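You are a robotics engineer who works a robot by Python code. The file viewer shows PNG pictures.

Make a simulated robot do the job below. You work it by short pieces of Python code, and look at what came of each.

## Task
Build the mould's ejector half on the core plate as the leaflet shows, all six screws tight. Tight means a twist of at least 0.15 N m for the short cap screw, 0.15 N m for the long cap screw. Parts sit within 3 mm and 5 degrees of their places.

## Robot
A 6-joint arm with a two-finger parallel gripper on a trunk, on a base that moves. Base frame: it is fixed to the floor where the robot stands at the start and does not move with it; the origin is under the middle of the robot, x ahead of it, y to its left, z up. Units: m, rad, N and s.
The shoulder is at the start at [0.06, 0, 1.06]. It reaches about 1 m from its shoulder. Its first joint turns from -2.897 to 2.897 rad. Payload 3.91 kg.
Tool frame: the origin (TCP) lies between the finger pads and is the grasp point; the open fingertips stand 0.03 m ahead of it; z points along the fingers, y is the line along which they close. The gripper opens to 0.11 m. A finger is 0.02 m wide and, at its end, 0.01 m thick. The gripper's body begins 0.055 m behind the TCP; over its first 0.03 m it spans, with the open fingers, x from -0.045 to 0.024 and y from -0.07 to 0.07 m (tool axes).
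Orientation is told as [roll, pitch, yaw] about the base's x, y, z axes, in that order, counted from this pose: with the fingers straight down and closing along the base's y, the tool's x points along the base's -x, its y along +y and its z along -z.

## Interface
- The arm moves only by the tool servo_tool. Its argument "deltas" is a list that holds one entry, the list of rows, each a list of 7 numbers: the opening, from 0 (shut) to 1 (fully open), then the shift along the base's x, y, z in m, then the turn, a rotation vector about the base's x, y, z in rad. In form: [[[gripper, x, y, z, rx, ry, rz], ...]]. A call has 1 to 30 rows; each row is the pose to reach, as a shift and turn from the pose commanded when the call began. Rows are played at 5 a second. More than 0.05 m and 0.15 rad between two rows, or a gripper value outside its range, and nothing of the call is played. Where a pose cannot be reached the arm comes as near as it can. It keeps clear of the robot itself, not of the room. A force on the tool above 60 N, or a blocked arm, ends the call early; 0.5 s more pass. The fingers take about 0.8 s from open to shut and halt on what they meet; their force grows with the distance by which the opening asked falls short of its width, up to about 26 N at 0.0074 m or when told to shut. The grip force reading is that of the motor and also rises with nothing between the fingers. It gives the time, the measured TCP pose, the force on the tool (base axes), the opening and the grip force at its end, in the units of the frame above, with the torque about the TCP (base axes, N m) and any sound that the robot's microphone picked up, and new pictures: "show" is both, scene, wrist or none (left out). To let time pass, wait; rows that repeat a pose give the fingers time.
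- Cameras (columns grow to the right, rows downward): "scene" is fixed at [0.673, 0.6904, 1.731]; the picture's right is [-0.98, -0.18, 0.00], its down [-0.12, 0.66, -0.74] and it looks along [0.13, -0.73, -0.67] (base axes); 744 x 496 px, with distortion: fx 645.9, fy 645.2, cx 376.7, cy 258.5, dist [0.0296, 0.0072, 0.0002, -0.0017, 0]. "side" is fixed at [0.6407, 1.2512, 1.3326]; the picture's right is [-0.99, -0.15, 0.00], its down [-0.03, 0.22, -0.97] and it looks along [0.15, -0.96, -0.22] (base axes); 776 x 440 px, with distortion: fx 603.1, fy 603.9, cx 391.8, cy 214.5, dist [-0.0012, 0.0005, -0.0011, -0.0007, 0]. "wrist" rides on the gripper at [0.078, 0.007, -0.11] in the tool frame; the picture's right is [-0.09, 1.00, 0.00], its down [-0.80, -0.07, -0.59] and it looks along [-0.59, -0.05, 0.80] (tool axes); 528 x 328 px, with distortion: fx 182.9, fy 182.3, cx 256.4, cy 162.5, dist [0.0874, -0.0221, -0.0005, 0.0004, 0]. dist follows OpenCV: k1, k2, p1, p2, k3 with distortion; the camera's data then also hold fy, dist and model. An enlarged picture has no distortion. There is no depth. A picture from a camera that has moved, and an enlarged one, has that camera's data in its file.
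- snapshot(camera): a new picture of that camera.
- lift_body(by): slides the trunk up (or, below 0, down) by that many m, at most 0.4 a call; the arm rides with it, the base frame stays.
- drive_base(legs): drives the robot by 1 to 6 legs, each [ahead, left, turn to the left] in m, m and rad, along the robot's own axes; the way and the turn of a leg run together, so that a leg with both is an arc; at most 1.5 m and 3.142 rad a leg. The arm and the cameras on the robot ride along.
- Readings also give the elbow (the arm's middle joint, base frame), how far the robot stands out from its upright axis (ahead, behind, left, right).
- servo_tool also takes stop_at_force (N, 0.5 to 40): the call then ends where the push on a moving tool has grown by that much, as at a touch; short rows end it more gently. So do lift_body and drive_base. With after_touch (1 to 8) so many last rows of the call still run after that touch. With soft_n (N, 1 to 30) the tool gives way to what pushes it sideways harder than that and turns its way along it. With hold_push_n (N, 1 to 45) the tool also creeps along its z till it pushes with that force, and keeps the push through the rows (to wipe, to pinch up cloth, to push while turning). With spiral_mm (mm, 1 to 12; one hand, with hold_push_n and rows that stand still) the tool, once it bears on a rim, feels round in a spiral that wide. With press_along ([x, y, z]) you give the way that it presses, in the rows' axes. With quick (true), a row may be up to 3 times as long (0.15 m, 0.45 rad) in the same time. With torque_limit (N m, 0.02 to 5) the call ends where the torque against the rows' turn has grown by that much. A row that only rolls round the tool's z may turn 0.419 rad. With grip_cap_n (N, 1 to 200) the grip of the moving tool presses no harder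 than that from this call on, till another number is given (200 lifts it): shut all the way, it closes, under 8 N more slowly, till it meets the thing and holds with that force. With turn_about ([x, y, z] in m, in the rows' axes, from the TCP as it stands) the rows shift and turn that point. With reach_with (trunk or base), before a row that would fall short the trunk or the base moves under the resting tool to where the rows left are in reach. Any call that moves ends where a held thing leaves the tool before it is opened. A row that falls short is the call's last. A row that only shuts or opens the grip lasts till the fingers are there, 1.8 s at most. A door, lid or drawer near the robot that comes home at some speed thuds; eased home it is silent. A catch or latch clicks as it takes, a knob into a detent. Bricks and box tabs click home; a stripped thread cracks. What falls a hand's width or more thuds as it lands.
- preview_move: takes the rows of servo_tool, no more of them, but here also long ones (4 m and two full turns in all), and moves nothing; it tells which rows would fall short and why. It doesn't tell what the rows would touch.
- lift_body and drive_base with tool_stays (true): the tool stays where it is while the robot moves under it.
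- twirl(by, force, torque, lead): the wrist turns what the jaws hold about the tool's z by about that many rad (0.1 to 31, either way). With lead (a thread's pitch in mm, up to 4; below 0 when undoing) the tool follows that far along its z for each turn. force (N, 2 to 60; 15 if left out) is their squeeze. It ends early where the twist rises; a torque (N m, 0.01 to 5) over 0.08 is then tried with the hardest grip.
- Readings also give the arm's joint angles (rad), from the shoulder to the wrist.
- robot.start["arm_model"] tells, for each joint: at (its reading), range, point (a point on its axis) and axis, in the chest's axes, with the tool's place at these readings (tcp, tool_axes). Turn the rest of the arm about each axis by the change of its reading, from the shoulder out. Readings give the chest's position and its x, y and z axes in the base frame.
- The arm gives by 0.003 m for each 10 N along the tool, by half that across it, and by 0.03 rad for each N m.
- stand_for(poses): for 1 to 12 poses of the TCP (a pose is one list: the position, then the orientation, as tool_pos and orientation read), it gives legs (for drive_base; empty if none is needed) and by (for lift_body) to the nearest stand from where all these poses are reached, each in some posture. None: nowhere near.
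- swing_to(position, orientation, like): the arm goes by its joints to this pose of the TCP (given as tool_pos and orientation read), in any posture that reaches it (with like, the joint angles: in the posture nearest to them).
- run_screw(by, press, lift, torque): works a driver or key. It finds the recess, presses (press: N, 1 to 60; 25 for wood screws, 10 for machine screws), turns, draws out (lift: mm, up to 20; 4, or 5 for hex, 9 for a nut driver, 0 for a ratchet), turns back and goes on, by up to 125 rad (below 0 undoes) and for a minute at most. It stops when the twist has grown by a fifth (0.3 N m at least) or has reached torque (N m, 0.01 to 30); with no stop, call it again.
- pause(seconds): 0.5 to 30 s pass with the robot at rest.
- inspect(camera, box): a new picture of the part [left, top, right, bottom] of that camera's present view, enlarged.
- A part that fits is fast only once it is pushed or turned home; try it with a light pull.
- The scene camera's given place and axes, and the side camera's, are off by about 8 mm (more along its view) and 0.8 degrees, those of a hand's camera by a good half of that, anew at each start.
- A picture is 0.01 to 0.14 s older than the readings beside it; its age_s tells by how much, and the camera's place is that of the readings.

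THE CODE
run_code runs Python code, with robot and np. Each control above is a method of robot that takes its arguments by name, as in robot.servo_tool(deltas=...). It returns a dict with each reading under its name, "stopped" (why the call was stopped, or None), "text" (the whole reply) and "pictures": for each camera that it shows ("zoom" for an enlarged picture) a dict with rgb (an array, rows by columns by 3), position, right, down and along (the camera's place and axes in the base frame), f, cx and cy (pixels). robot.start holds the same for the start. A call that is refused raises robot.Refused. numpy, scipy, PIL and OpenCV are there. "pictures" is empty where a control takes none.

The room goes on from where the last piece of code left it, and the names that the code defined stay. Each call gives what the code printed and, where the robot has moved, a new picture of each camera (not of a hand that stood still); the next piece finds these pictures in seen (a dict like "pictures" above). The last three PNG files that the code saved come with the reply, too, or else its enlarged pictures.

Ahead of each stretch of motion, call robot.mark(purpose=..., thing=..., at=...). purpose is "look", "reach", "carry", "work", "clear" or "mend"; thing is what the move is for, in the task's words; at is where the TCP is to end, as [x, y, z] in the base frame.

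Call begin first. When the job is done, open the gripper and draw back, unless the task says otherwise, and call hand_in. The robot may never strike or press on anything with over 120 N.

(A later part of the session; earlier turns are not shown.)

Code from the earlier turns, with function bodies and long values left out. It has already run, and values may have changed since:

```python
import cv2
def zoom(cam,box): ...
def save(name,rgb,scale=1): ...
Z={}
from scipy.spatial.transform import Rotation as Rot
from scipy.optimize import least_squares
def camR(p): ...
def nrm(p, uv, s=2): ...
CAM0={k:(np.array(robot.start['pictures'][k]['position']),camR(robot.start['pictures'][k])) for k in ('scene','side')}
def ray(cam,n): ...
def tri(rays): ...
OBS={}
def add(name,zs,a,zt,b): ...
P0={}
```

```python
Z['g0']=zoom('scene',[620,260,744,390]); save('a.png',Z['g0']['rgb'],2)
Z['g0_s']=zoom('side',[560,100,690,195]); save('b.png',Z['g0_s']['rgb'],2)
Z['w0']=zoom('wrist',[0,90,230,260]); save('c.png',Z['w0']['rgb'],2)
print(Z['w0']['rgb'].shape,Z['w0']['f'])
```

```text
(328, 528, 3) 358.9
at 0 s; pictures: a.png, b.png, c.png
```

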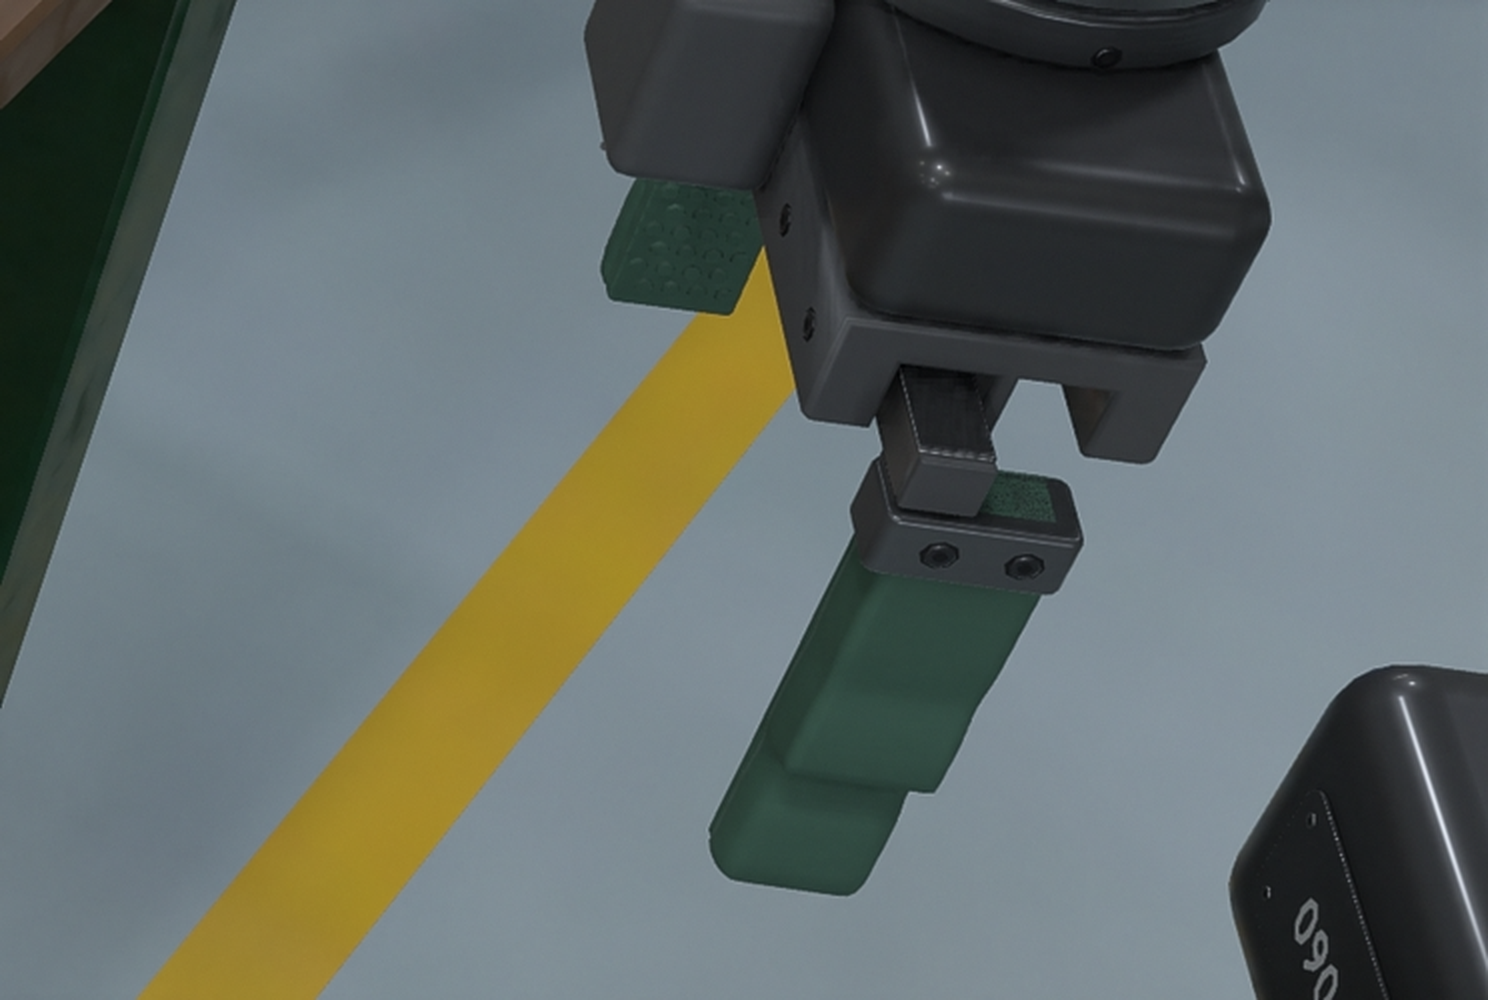

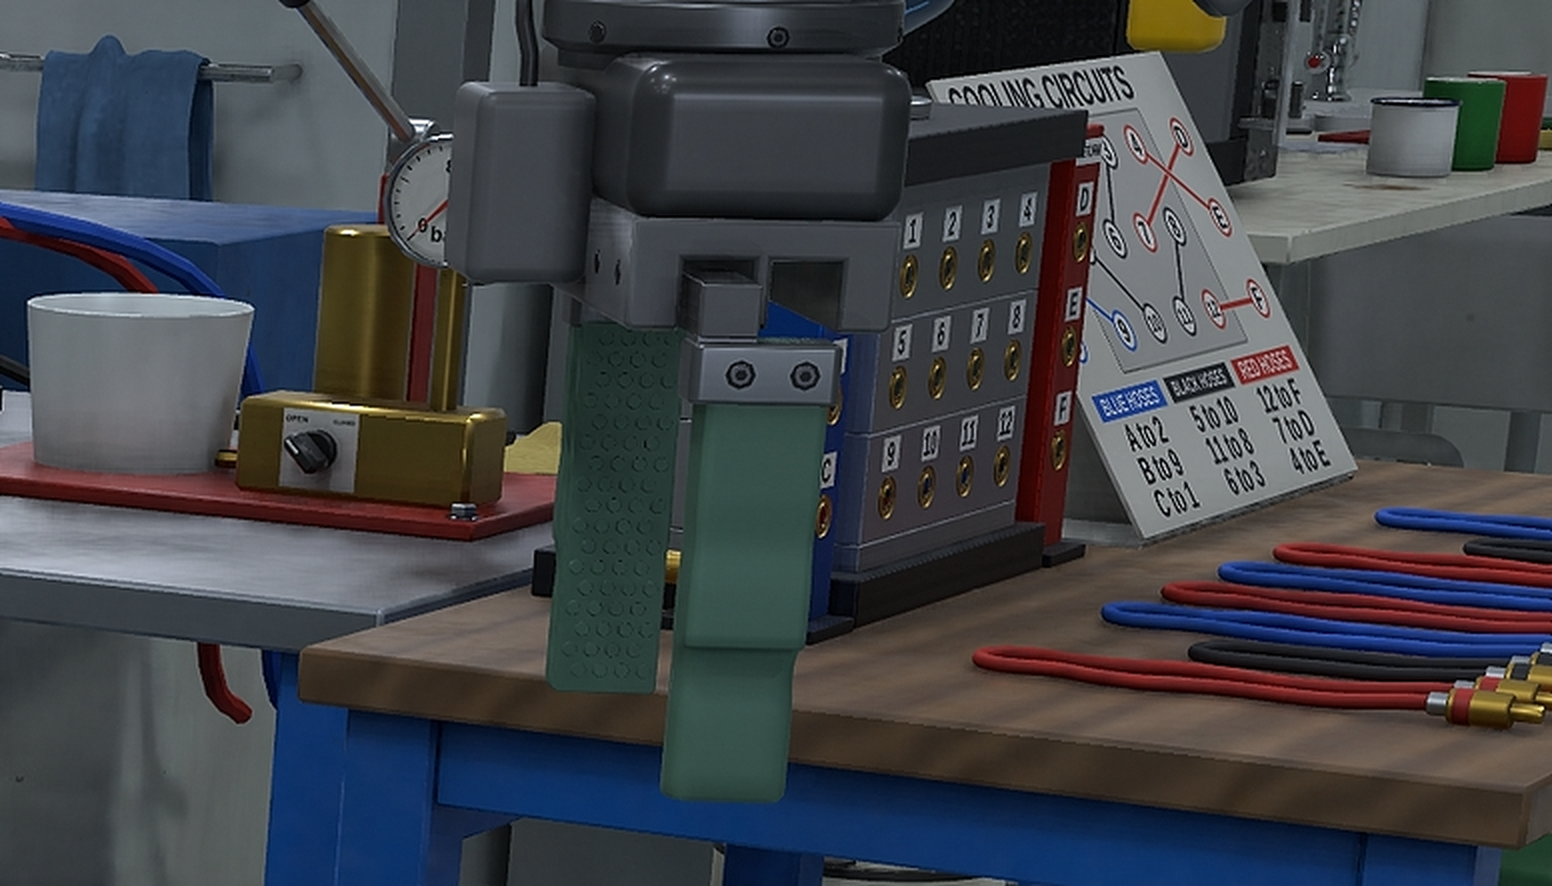

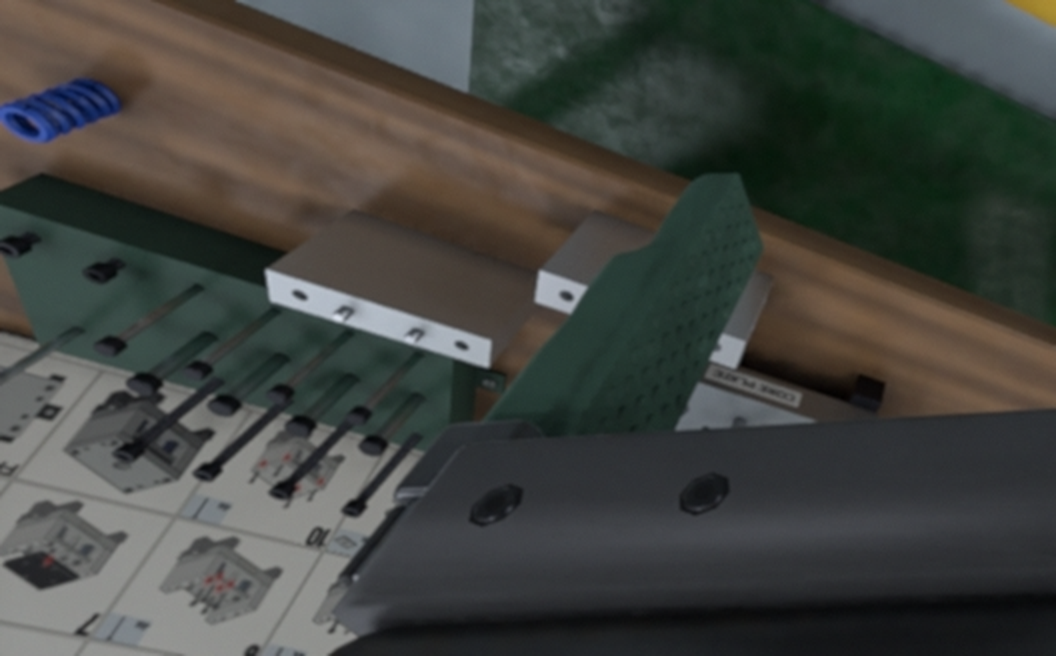

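```python
R_DOWN=np.diag([-1.,1,-1])
def toolR(o): return Rot.from_euler('xyz',o).as_matrix()@R_DOWN
def proj(cam,X):
    o,R=cam; q=(np.asarray(X)-o)@R; return q[...,:2]/q[...,2:3]
def mkcam(k,d): return (CAM0[k][0]+d[:3],Rot.from_rotvec(d[3:6]).as_matrix()@CAM0[k][1])
add('gs1','g0',(938,555),'g0_s',(740,374)); add('gs2','g0',(1024,567),'g0_s',(804,375)); add('gring','g0',(1105,57),'g0_s',(778,37))
add('gfar','g0',(671,308),'g0_s',(603,691)); add('gnear','g0',(792,889),'g0_s',(724,801))
groups=[['cA','cB','cC','cD','hA','hB','hC','hD','pA','pB','pC','pD','eA','eC','eD'],['L1','L2','L3','L4'],['R1','R2','R3','R4'],['E1','E2','E3','E4'],
 ['r1a','r1b','r1h','r2a','r2b','r2h','r2c','r2d','r2h2'],['kA','kB','kC','key0'],['TA','TB','TC','TD']+['Th%d'%i for i in range(1,9)],['BA','BB','BC','BD','Bg1','Bg2','Bs1','Bs2'],
 ['PA','PB','PD','PrA','PrB','PrD','Pg1','Pg2','Ps1','Ps2','PeA','PeB','PeC','PeD'],['foot','blk','r1bb'],['sp1','sp2']]
tp0=np.array(robot.start['tool_pos'])
def pts(d):
    c1,c2=mkcam('scene',d[:6]),mkcam('side',d[6:12]);P={};E=[]
    for n,(a,b) in OBS.items():
        x,_=tri([ray(c1,a),ray(c2,b)]);P[n]=x
        E+=list((proj(c1,x)-a)/0.0002)+list((proj(c2,x)-b)/0.0002)
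    return P,E
def res(d):
    P,E=pts(d)
    for g in groups:
        z=np.array([P[n][2] for n in g]);E+=list((z-z.mean())/0.0004)
    for a,b,c in [('cA','cB','cC'),('cB','cC','cD'),('hA','hB','hC'),('hB','hC','hD'),('TA','TB','TC'),('TB','TC','TD'),('kA','kB','kC'),('BA','BB','BC')]:
        u=P[a]-P[b];v=P[c]-P[b];E.append(u@v/np.linalg.norm(u)/np.linalg.norm(v)/0.003)
    E+=list((P['gfar']-(tp0+[0,-0.055,-0.03]))/0.0015)+list((P['gnear']-(tp0+[0,0.064,-0.03]))/0.002)
    E+=list(d[:3]/0.006)+list(d[3:6]/0.009)+list(d[6:9]/0.006)+list(d[9:12]/0.009)
    return np.array(E)
s=least_squares(res,np.zeros(12),x_scale=0.01,loss='soft_l1')
print(s.x,s.cost,len(s.fun)); print(np.sqrt(np.diag(np.linalg.inv(s.jac.T@s.jac))))
P1,_=pts(s.x); D0=s.x.copy()
cen=np.mean([P1[n] for n in('hA','hB','hC','hD')],0)
uu=(P1['hC']+P1['hD']-P1['hA']-P1['hB']);uu[2]=0;uu/=np.linalg.norm(uu);vv=np.array([uu[1],-uu[0],0])
print(cen,np.degrees(np.arctan2(uu[1],uu[0])))
for n,x in P1.items():
    q=x-cen;print(n,x,np.round([q@uu*1e3,q@vv*1e3,q[2]*1e3],1))
```

```text
[ 0.0006  0.0089 -0.0185 -0.0009  0.0171 -0.0038  0.0016 -0.001  -0.0032  0.0116  0.0032  0.0076] 44.60120670770542 497
[0.0029 0.0033 0.0032 0.0016 0.002  0.0042 0.0047 0.0057 0.0019 0.0011 0.0012 0.0042]
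[ 0.7591 -0.1181  0.9021] 57.6873942332886
cA [ 0.7599 -0.2337  0.9016] [-97.2  62.5  -0.5]
cB [ 0.6543 -0.1665  0.9023] [-96.9 -62.7   0.2]
cC [ 0.758  -0.003   0.9017] [ 96.7 -62.4  -0.3]
cD [ 0.8638 -0.0702  0.9015] [96.5 62.9 -0.6]
hA [ 0.7529 -0.2135  0.902 ] [-83.9  45.7  -0. ]
hB [ 0.6755 -0.1648  0.902 ] [-84.1 -45.7  -0.1]
hC [ 0.7652 -0.0225  0.9022] [ 84.1 -45.9   0.1]
hD [ 0.8427 -0.0717  0.9021] [83.9 45.9  0. ]
dB [ 0.6975 -0.1778  0.9121] [-83.3 -20.1  10. ]
dC [ 0.7872 -0.0372  0.9113] [ 83.4 -19.5   9.2]
dD [ 0.8209 -0.058   0.9112] [83.8 20.1  9.1]
gF [ 0.7901 -0.1374  0.9697] [ 0.3 36.5 67.6]
gN [ 0.7281 -0.0986  0.9693] [ -0.1 -36.6  67.2]
pA [ 0.7577 -0.1753  0.9024] [-49.1  29.5   0.3]
pB [ 0.7071 -0.144   0.9021] [-49.6 -30.1   0. ]
pC [ 0.7603 -0.0599  0.9025] [ 49.8 -30.1   0.4]
pD [ 0.8108 -0.0918  0.9021] [50.  29.7  0.1]
eA [ 0.7615 -0.1444  0.9019] [-20.9  16.1  -0.2]
eD [ 0.7837 -0.1092  0.9019] [20.7 16.1 -0.2]
eC [ 0.7568 -0.0925  0.9017] [ 20.5 -15.6  -0.4]
cCb [ 0.7575 -0.0024  0.8759] [ 97.  -63.2 -26.2]
foot [0.7468 0.0013 0.8506] [ 94.4 -74.2 -51.5]
blk [ 0.8136 -0.0038  0.8511] [125.8 -15.1 -51. ]
r1a [ 0.6565 -0.0727  0.9215] [ -16.4 -111.    19.4]
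r1b [ 0.6338 -0.0582  0.9223] [ -16.3 -137.9   20.3]
r1bb [ 0.6338 -0.0587  0.8505] [ -16.7 -137.7  -51.5]
r1h [ 0.6363 -0.0802  0.9219] [ -33.5 -124.    19.8]
r1d1 [ 0.6227 -0.1022  0.9293] [ -59.4 -123.7   27.2]
r1d2 [ 0.6016 -0.135   0.9298] [ -98.4 -124.    27.7]
r2a [ 0.641  -0.2374  0.9218] [-163.9  -36.    19.7]
r2b [ 0.6186 -0.2223  0.9227] [-163.1  -63.    20.7]
r2h [ 0.6211 -0.2443  0.9221] [-180.4  -49.2   20.1]
L1 [ 0.7393 -0.3726  0.9583] [-225.6  119.4   56.2]
L2 [ 0.7155 -0.4108  0.9582] [-270.6  119.6   56.2]
L3 [ 0.6914 -0.4481  0.9582] [-315.   119.2   56.1]
L4 [ 0.6676 -0.4866  0.9581] [-360.3  119.7   56. ]
R1 [ 0.6971 -0.3474  0.9373] [-226.8   70.2   35.2]
R2 [ 0.6733 -0.3838  0.9378] [-270.4   69.6   35.7]
R3 [ 0.6495 -0.4226  0.9375] [-315.9   70.2   35.4]
R4 [ 0.6255 -0.46    0.9376] [-360.3   69.9   35.5]
E1 [ 0.6551 -0.319   0.9498] [-225.3   19.6   47.7]
E2 [ 0.6313 -0.3569  0.9499] [-270.1   19.7   47.8]
E3 [ 0.6073 -0.3949  0.9497] [-315.    19.7   47.6]
E4 [ 0.5837 -0.4323  0.9497] [-359.2   19.7   47.7]
S1 [ 0.5598 -0.4712  0.9014] [-404.9   20.3   -0.7]
S2 [ 0.5362 -0.5083  0.9018] [-448.9   20.1   -0.3]
kA [ 0.7676 -0.3642  0.8853] [-203.4  138.8  -16.7]
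kB [ 0.65   -0.2899  0.8862] [-203.5   -0.3  -15.9]
kC [ 0.5071 -0.5179  0.8852] [-472.6    0.7  -16.9]
key0 [ 0.611  -0.5464  0.8859] [-441.1  103.8  -16.2]
r2c [ 0.5519 -0.3301  0.9214] [-289.9  -61.8   19.3]
r2d [ 0.5741 -0.3437  0.9216] [-289.6  -35.8   19.5]
r2h2 [ 0.5724 -0.3222  0.9218] [-272.2  -48.7   19.7]
r2d1 [ 0.6074 -0.2669  0.9293] [-206.7  -48.6   27.3]
r2d2 [ 0.5863 -0.3     0.9293] [-246.1  -48.7   27.2]
sp1 [ 0.4617 -0.433   0.8934] [-425.   -83.    -8.7]
TA [ 1.1522 -0.0225  0.8837] [291.  281.1 -18.4]
TB [1.0468 0.0441 0.883 ] [290.9 156.4 -19.1]
TC [1.1503 0.2084 0.8832] [485.1 156.1 -18.8]
TD [1.2558 0.1424 0.8831] [485.7 280.6 -19. ]
TCb [1.151  0.2082 0.8666] [485.3 156.8 -35.5]
Tc [1.1518 0.0929 0.883 ] [388.3 219.1 -19.1]
Th1 [ 1.1455 -0.0026  0.8831] [304.2 264.8 -18.9]
Th2 [1.1236 0.0112 0.8834] [304.2 238.9 -18.7]
Th3 [1.0899 0.0325 0.8831] [304.2 199.1 -19. ]
Th4 [1.068  0.0461 0.8832] [304.  173.3 -18.8]
Th5 [1.2357 0.1391 0.8828] [472.2 265.3 -19.3]
Th6 [1.2137 0.153  0.8831] [472.1 239.3 -19. ]
Th7 [1.1798 0.1745 0.8833] [472.2 199.2 -18.8]
Th8 [1.1582 0.188  0.8829] [472.1 173.7 -19.2]
BA [1.0293 0.0904 0.8806] [320.7 116.9 -21.5]
BB [0.9485 0.1409 0.8801] [320.2  21.6 -21.9]
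BC [1.0212 0.2535 0.8798] [454.2  22.9 -22.3]
BD [1.101  0.2047 0.8808] [455.6 116.5 -21.3]
Bg1 [1.0568 0.1525 0.8802] [387.9 107.  -21.9]
Bg2 [0.9944 0.1919 0.8803] [387.9  33.1 -21.7]
Bs1 [0.9988 0.1305 0.8804] [338.3  69.7 -21.7]
Bs2 [1.0523 0.2143 0.8801] [437.7  70.1 -21.9]
PA [0.9113 0.1645 0.8751] [320.3 -22.4 -27. ]
PB [0.831  0.2157 0.8752] [ 320.6 -117.6  -26.8]
PD [0.9831 0.2789 0.8755] [455.3 -22.9 -26.6]
PrA [0.9059 0.189  0.8754] [338.1 -40.  -26.7]
PrB [0.8554 0.221  0.8755] [338.1 -99.9 -26.6]
PrD [0.9593 0.273  0.8752] [437.6 -39.9 -26.9]
Pg1 [0.9385 0.2275 0.8754] [388.  -33.1 -26.7]
Pg2 [0.8763 0.2663 0.8751] [ 387.6 -106.5  -26.9]
Ps1 [0.8807 0.205  0.8755] [338.2 -69.9 -26.6]
Ps2 [0.9339 0.289  0.8754] [437.5 -69.9 -26.6]
PeA [0.9097 0.2206 0.875 ] [366.8 -53.7 -27.1]
PeB [0.8828 0.2376 0.8752] [366.8 -85.6 -26.9]
PeC [0.9052 0.2729 0.8751] [408.6 -85.5 -27. ]
PeD [0.932  0.256  0.8751] [408.6 -53.8 -27. ]
sp2 [ 1.0051 -0.0169  0.8934] [217.1 153.8  -8.7]
gs1 [0.4232 0.2025 1.2137] [  91.4 -455.2  311.7]
gs2 [0.4123 0.2026 1.2138] [  85.7 -464.5  311.7]
gring [0.4137 0.1631 1.2707] [  53.1 -442.2  368.6]
gfar [0.4175 0.0764 1.1353] [ -18.2 -392.6  233.3]
gnear [0.4175 0.1966 1.1357] [  83.4 -456.9  233.6]
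at 0 s; pictures: none, as the robot has not moved
```

```python
Z['sp4']=zoom('scene',[265,160,389,242]); save('a.png',Z['sp4']['rgb'],2)
Z['sp4_s']=zoom('side',[310,200,440,274]); save('b.png',Z['sp4_s']['rgb'],2)
Z['sp3']=zoom('scene',[283,380,407,462]); Z['sp3_s']=zoom('side',[333,270,463,344])
im=np.vstack([np.pad(Z['sp3']['rgb'],((0,0),(0,32),(0,0))),Z['sp3_s']['rgb']]); save('c.png',im,1)
print(Z['sp3']['rgb'].shape,Z['sp3_s']['rgb'].shape)
```

```text
(500, 744, 3) (443, 776, 3)
at 0 s; pictures: a.png, b.png, c.png
```

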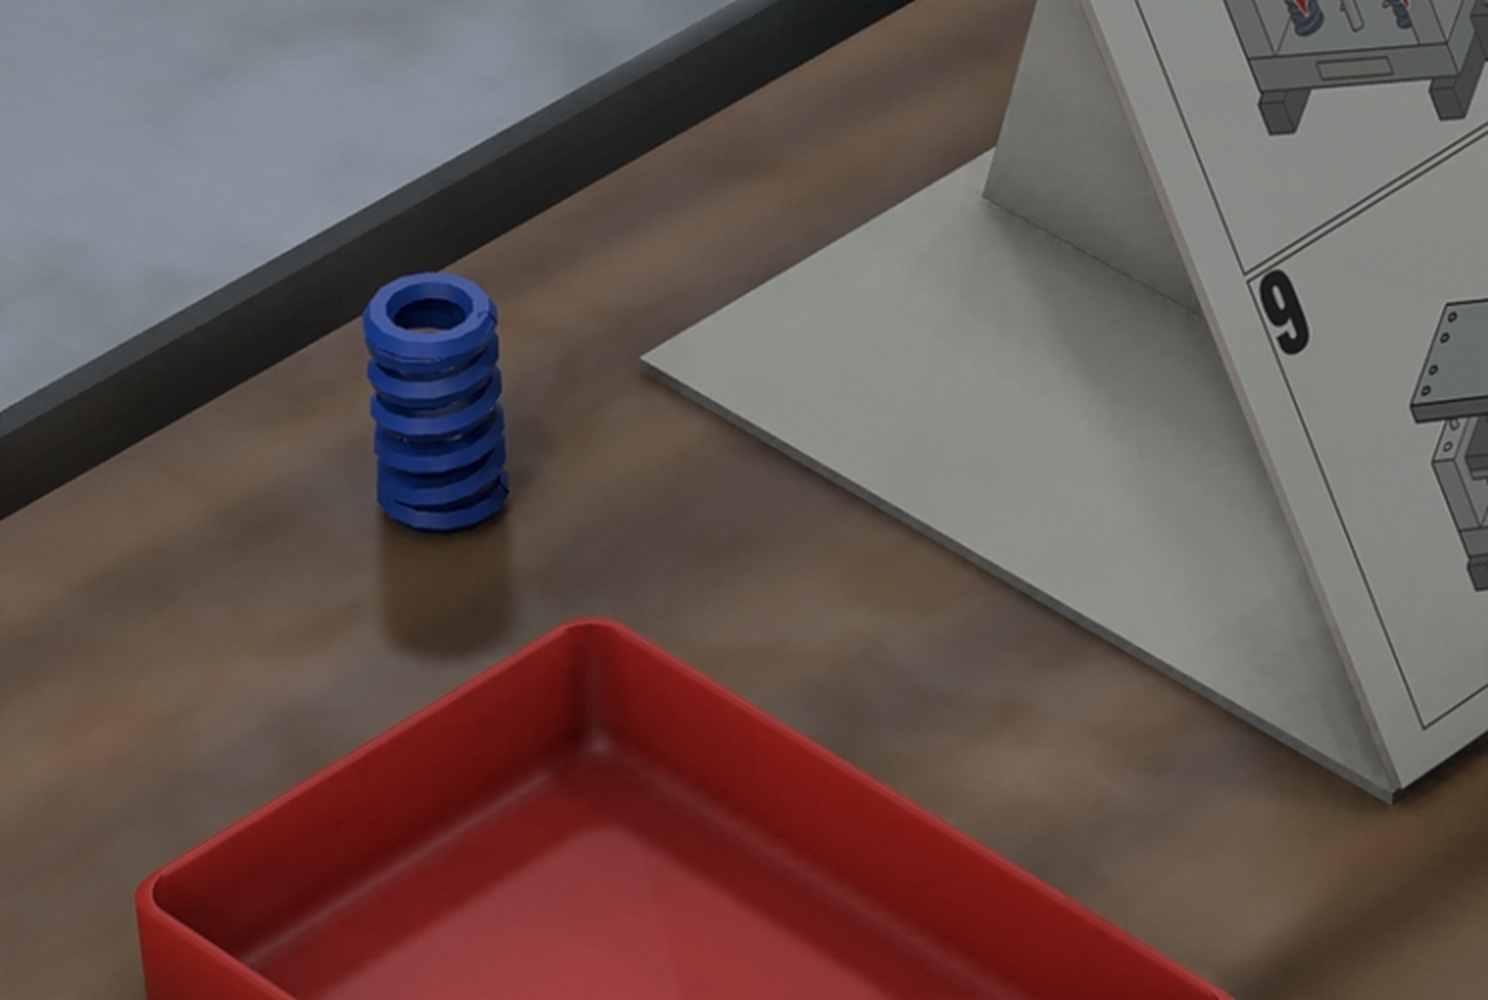

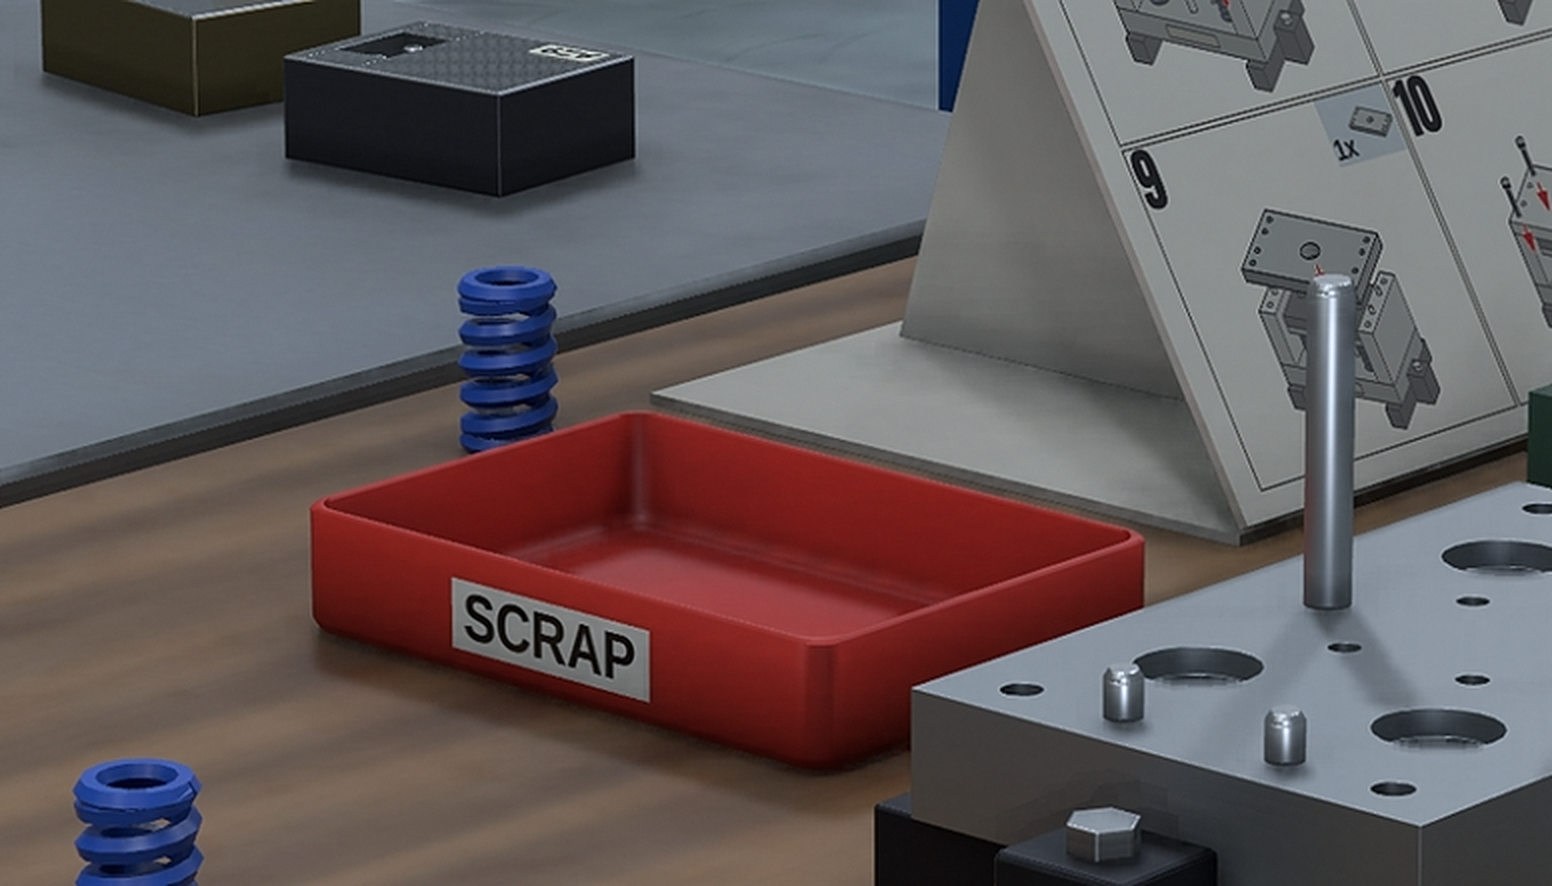

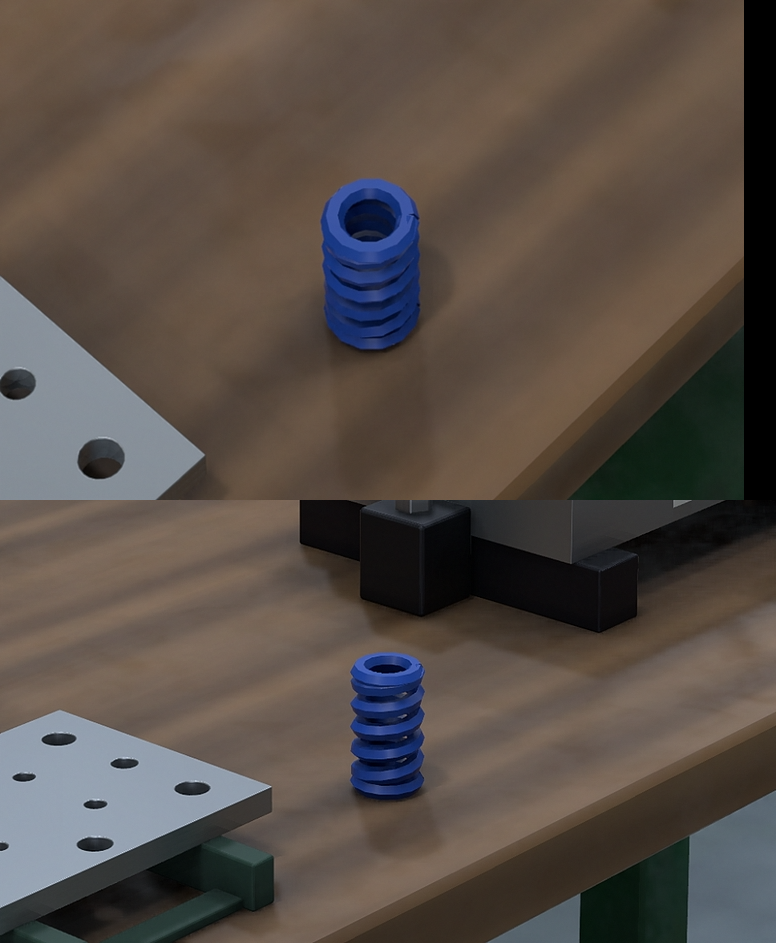

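```python
CAM={'scene':mkcam('scene',D0[:6]),'side':mkcam('side',D0[6:12])}
C=cen.copy(); YAW=np.arctan2(vv[1],vv[0])
def RB(): return Rot.from_euler('z',YAW).as_matrix()
def toB(x): return (np.asarray(x)-C)@RB()*1000
def W(p): return C+RB()@np.asarray(p,float)/1000
add('sp4','sp4',(430,303),'sp4_s',(507,276))
OBS['sp3']=(nrm(Z['sp3'],(370,212),1),nrm(Z['sp3_s'],(387,163),1))
add('lf0','sp4',(1393,793),'sp4_s',(1241,532)); add('lf1','sp4',(641,358),'sp4_s',(651,395))
add('tray1','sp4',(595,618),'sp4_s',(640,411));add('tray2','sp4',(140,890),'sp4_s',(313,503))
add('hnd1','rack',(766,84),'rack_s',(655,123));add('hnd2','rack',(992,172),'rack_s',(924,156));add('hnd0','rack',(871,152),'rack_s',(788,172))
def T2(n): 
    a,b=OBS[n]; return tri([ray(CAM['scene'],a),ray(CAM['side'],b)])
for n in ['sp1','sp2','sp3','sp4','lf0','lf1','tray1','tray2','hnd1','hnd2','hnd0','key0']:
    x,e=T2(n);print(n,toB(x).round(1),round(e[0]*1e3,2))
def fulln(k,uv):
    p=robot.start['pictures'][k];K=np.array([[p['f'],0,p['cx']],[0,p['fy'],p['cy']],[0,0,1]])
    return cv2.undistortPoints(np.array([[uv]],float),K,np.array(p['dist']))[0,0]
def onz(cam,n,z):
    o,d=ray(cam,n);return o+d*(z-o[2])/d[2]
for a,b in [((329,88),(372,147)),((457,28),(459,135))]:
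    x,e=tri([ray(CAM['scene'],fulln('scene',a)),ray(CAM['side'],fulln('side',b))]);print('leaflet top',toB(x).round(0),e)
print('edge',toB(onz(CAM['scene'],fulln('scene',(631,205)),0.85)),toB(onz(CAM['scene'],nrm(Z['sp3'],(744,279),1),0.85)),toB(onz(CAM['side'],fulln('side',(281,401)),0.85)))
print('robot',toB([0,0,0]),np.degrees(YAW))
print('cams',toB(CAM['scene'][0]),toB(CAM['side'][0]))
def ori(psi): return [0,0,float(YAW+np.radians(psi))]
poses=[list(W(p))+ori(s) for p,s in [((-124,-79,30),90),((-49,-226,30),90),((0,84,190),0),((0,-84,190),0),((310,-50,0),90),((310,-50,100),90),((104,-441,200),0),((20,-449,20),0),((180,388,0),90),((180,388,150),90),((-70,388,0),90),((46,84,260),0)]]
r=robot.stand_for(poses=[[float(a) for a in p] for p in poses]);print(r['text'])
```

```text
sp1 [ -83.  -425.    -8.7] 0.16
sp2 [153.8 217.1  -8.7] 0.25
sp3 [-107.7  253.3   -8. ] 0.06
sp4 [ 371.5 -101.2   -8.6] 0.13
lf0 [ 183.8 -153.2  -47.9] 0.01
lf1 [ 374.4 -154.   -49.9] 0.14
tray1 [296.3 -69.4 -22. ] 0.15
tray2 [298.   33.7 -22.2] 0.21
hnd1 [ 145.2 -436.3   94.1] 0.79
hnd2 [  60.7 -441.7   94.3] 0.26
hnd0 [ 103.6 -439.9   84.4] 0.34
key0 [ 103.8 -441.1  -16.2] 0.01
leaflet top [ 341. -160.  208.] [np.float64(0.004720255100218003), np.float64(0.0047202551002179915)]
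leaflet top [ 329. -565.  211.] [np.float64(0.001334917756617711), np.float64(0.0013349177566177725)]
edge [-167.0637 -590.7967  -52.0771] [-170.974   181.1286  -52.0771] [-176.882   598.7344  -52.0771]
robot [-704.6658 -305.9053 -902.0771] -32.3126057667114
cams [-509.1772  645.1722  810.4101] [-830.1188 1093.9879  427.3458]
legs: [[0.45, 0.15, 0.0]]
by: 0.0
at 0 s; pictures: scene, wrist, side
```

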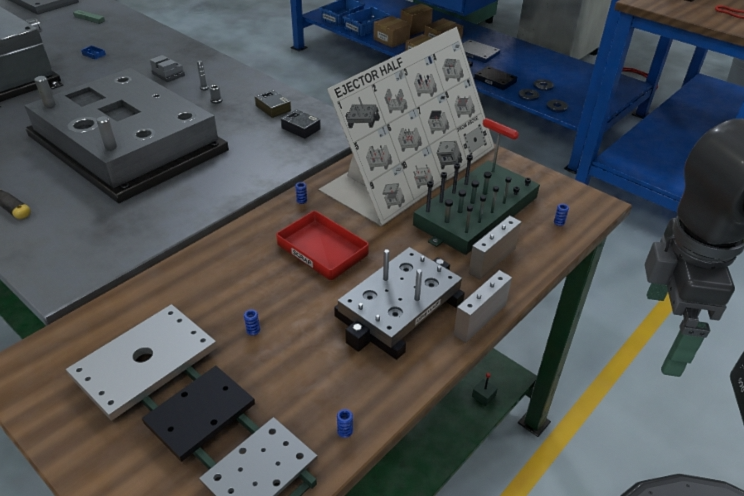

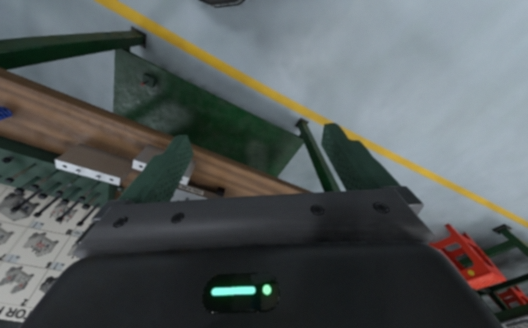

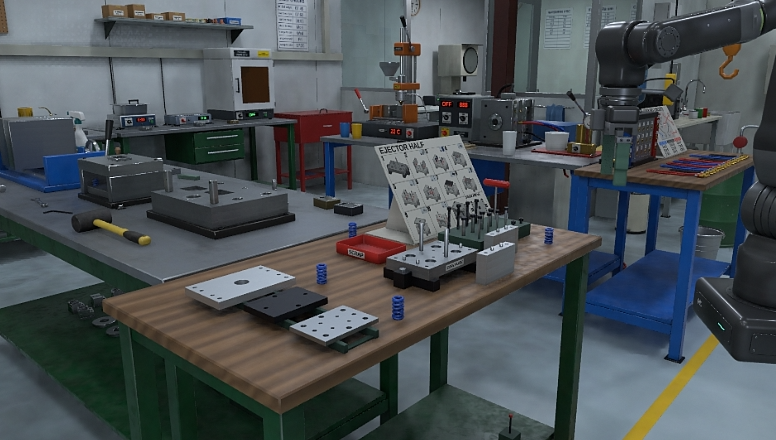

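```python
Z['leg']=zoom('scene',[440,330,620,450]); save('a.png',Z['leg']['rgb'],1)
Z['leg_s']=zoom('side',[440,340,620,440]); save('b.png',Z['leg_s']['rgb'],1)
Z['ch_s']=zoom('side',[600,230,776,380]); save('c.png',Z['ch_s']['rgb'],1)
```

```text
at 0 s; pictures: a.png, b.png, c.png
```

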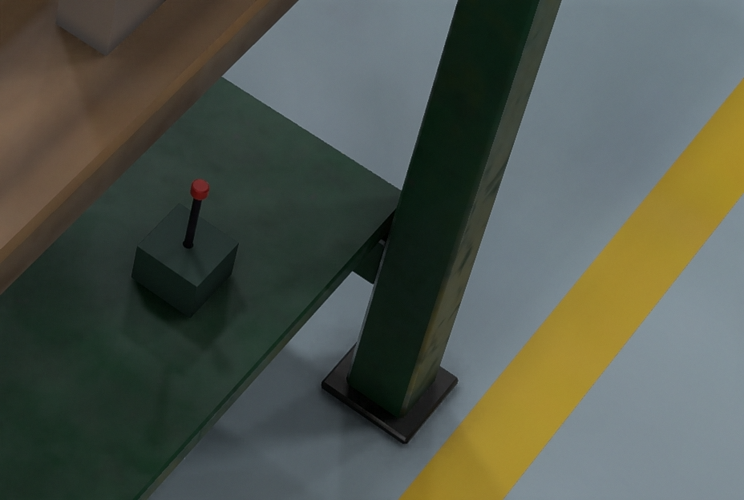

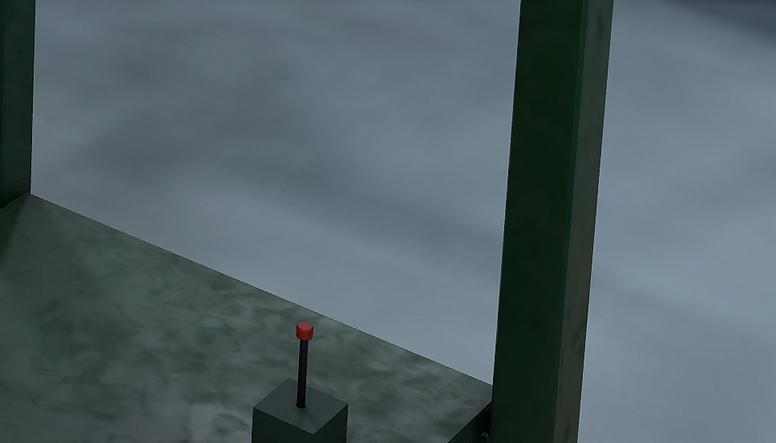

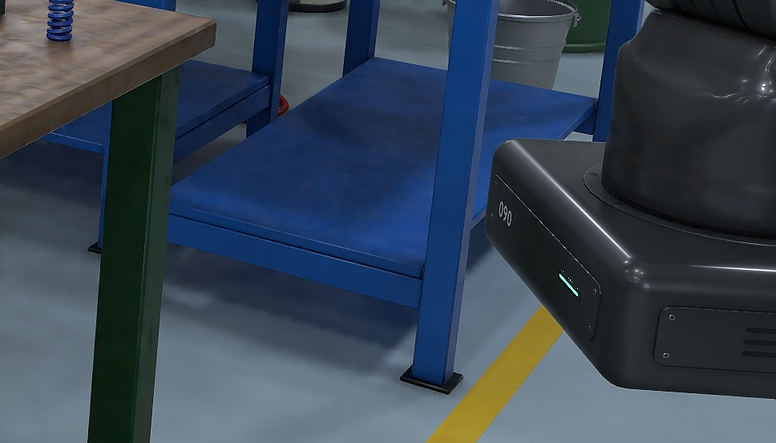

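```python
def tp(zs,a,zt,b,s=1):
    x,e=tri([ray(CAM['scene'],nrm(Z[zs],a,s)),ray(CAM['side'],nrm(Z[zt],b,s))]);return x,e[0]*1e3
x,e=tp('leg',(400,192),'leg_s',(492,388));print('shelf corner',toB(x),x,e)
x2,e=tp('leg',(191,286),'leg_s',(313,434));print('box top corner',toB(x2),x2,e)
print('shelf edge',toB(onz(CAM['scene'],nrm(Z['leg'],(140,492),1),x[2])))
print('foot',toB(onz(CAM['scene'],nrm(Z['leg'],(405,443),1),0)))
x,e=tri([ray(CAM['scene'],nrm(Z['g0'],(1311,820),2)),ray(CAM['side'],nrm(Z['ch_s'],(497,182),1))]);print('chest front',x,e)
print('base',[onz(CAM['scene'],fulln('scene',p),0.3) for p in [(622,495),(640,481),(685,475),(740,484)]])
AM=robot.start['arm_model']
def fk(q):
    R=np.eye(3);t=np.zeros(3)
    for i in range(7):
        a=np.array(AM['axis'][i]);p=np.array(AM['point'][i])
        if np.linalg.norm(a)<0.5: continue
        Ri=Rot.from_rotvec(a/np.linalg.norm(a)*(q[i]-AM['at'][i])).as_matrix()
        t=t+R@(p-Ri@p);R=R@Ri
    return R@np.array(AM['tcp'])+t,R@np.array(AM['tool_axes']).T
def ik(p,R,q0=None):
    q0=np.array(AM['at'] if q0 is None else q0,float);idx=[0,1,3,4,5,6]
    lo=np.array([AM['range'][i][0] for i in idx]);hi=np.array([AM['range'][i][1] for i in idx])
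    def f(x):
        q=q0.copy();q[idx]=x;a,b=fk(q);return np.r_[a-p,0.2*Rot.from_matrix(b@R.T).as_rotvec()]
    s=least_squares(f,np.clip(q0[idx],lo+1e-3,hi-1e-3),bounds=(lo,hi));q=q0.copy();q[idx]=s.x;return q,np.linalg.norm(s.fun)
for bx,by in [(-460,-40)]:
  for p,s in [((-124,-79,20),90),((-49,-226,30),90),((0,84,190),0),((372,-101,0),90),((372,-101,60),90),((104,-441,200),0),((20,-449,20),0),((180,388,0),90),((180,388,150),90),((-70,388,0),90),((46,84,260),0)]:
    pc=np.array([p[0]-bx,p[1]-by,p[2]+902-1060])/1000
    q,e=ik(pc,toolR([0,0,np.radians(s)]));print(p,q.round(2),round(e,4))
print(W((-460,-40,0)))
```

```text
shelf corner [ -81.5527 -560.5504 -708.8435] [ 0.3905 -0.5483  0.1932] 1.2528912598516548
box top corner [ -33.409  -370.3486 -673.0899] [ 0.5329 -0.4133  0.229 ] 1.9970471462505885
shelf edge [ -88.5031 -239.874  -708.8435]
foot [-154.329  -518.5286 -902.0771]
chest front [ 0.1724 -0.0939  0.8499] [np.float64(0.0007276347490251548), np.float64(0.000727634749025083)]
base [array([ 0.2176, -0.148 ,  0.3   ]), array([ 0.1718, -0.1924,  0.3   ]), array([ 0.0642, -0.229 ,  0.3   ]), array([-0.0588, -0.23  ,  0.3   ])]
(-124, -79, 20) [-0.1   0.46  0.    2.19 -0.    0.49 -1.47] 0.0
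(-49, -226, 30) [ 0.32  0.59  0.    1.85 -0.    0.7  -1.89] 0.0
(0, 84, 190) [-0.46  0.35  0.    1.61 -0.    1.18  0.46] 0.0
(372, -101, 0) [-0.01  1.41  0.    0.23 -0.    1.51 -1.56] 0.0
(372, -101, 60) [-0.01  1.36  0.    0.16 -0.    1.62 -1.56] 0.0
(104, -441, 200) [ 0.57  0.84  0.    0.81 -0.    1.49 -0.57] 0.0
(20, -449, 20) [ 0.66  0.91  0.    1.24 -0.    1.   -0.66] 0.0
(180, 388, 0) [-0.73  1.22  0.    0.63 -0.    1.29 -0.84] 0.0
(180, 388, 150) [-0.73  1.09  0.    0.47 -0.    1.58 -0.84] 0.0
(-70, 388, 0) [-1.03  0.86  0.    1.41  0.    0.87 -0.54] 0.0
(46, 84, 260) [-0.41  0.38  0.    1.36 -0.    1.4   0.41] 0.0
[0.3489 0.0939 0.9021]
at 0 s; pictures: none, as the robot has not moved
```

```python
tgt=W((-440,-40,0))[:2]; th=YAW
V=np.array([[np.sin(th)/th,-(1-np.cos(th))/th],[(1-np.cos(th))/th,np.sin(th)/th]])
al=np.linalg.solve(V,tgt);print(tgt,al,th)
robot.mark(purpose='reach',thing='first spacer block',at=[float(a) for a in W((-124,-79,20))])
r=robot.drive_base(legs=[[float(al[0]),float(al[1]),float(th)]])
print(r['text']); LAST=r
print(toB(r['tool_pos']),toB(r['chest position']))
```

```text
[0.3658 0.0833] [0.3326 0.1842] -0.5639613605280207
clock: 2.5
tool_pos: [0.7845, -0.0253, 1.1666]
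orientation: [0.001, 0.0, -0.567]
contact_force: [0.5, 0.4, -0.2]
moment: [0.0, 0.0, 0.0]
finger_gap: 0.1099
finger_force: 0.0
joint angles: [-0.524, 0.19, 0.0, 1.58, 0.0, 1.372, 0.524]
elbow: [0.4455, 0.0563, 1.4923]
trunk travel left (down, up): [-0.475, 0.065]
robot x, y, heading: [0.3606, 0.0893, -0.565]
stands out: [0.466, 0.28, 0.28, 0.28]
chest position: [0.3621, 0.0895, 1.0606]
chest axes: [[0.843, -0.5379, 0.0001], [0.5379, 0.843, -0.0002], [0.0, 0.0002, 1.0]]
[-28.1263  92.0579 264.5229] [-446.4802  -36.7086  158.5229]
at 2 s; pictures: scene, wrist, side
```

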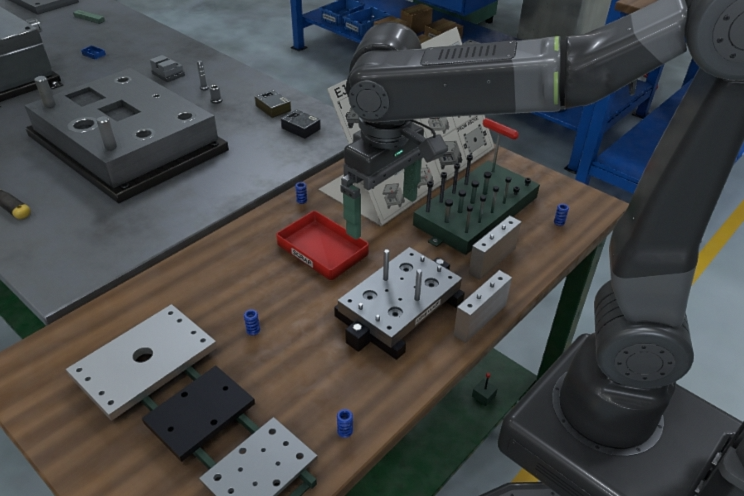

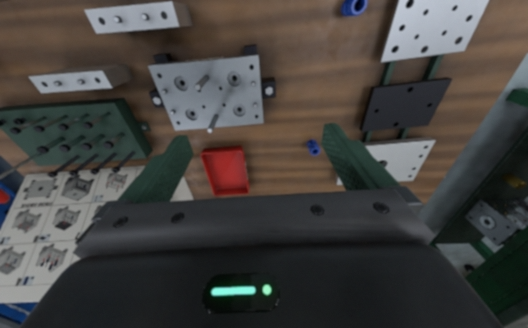

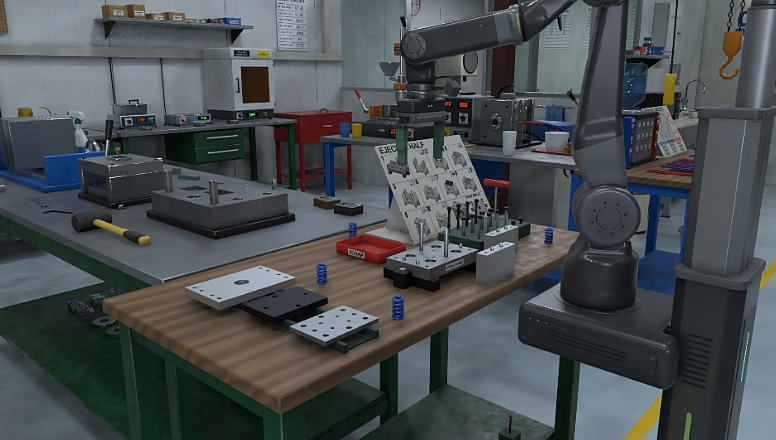

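```python
POSES={'p0':robot.start,'p1':LAST}
Z['g1']=zoom('scene',[330,135,454,245]); save('a.png',Z['g1']['rgb'],2)
Z['g1_s']=zoom('side',[360,88,490,170]); save('b.png',Z['g1_s']['rgb'],2)
Z['w1']=zoom('wrist',[145,45,280,135]); save('c.png',Z['w1']['rgb'],2)
print({a:b for a,b in Z['w1'].items() if a!='rgb'})
print([ (k,LAST[k]) for k in ('tool_pos','orientation')])
```

```text
{'position': array([0.7228, 0.0219, 1.2773]), 'right': array([ 0.6102,  0.7923, -0.0002]), 'down': array([ 0.6382, -0.4914,  0.5927]), 'along': array([ 0.4694, -0.3618, -0.8054]), 'f': 687.3, 'cx': 423.1, 'cy': 428.8, 'age_s': 0.05}
[('tool_pos', [0.7845, -0.0253, 1.1666]), ('orientation', [0.001, 0.0, -0.567])]
at 2 s; pictures: a.png, b.png, c.png
```

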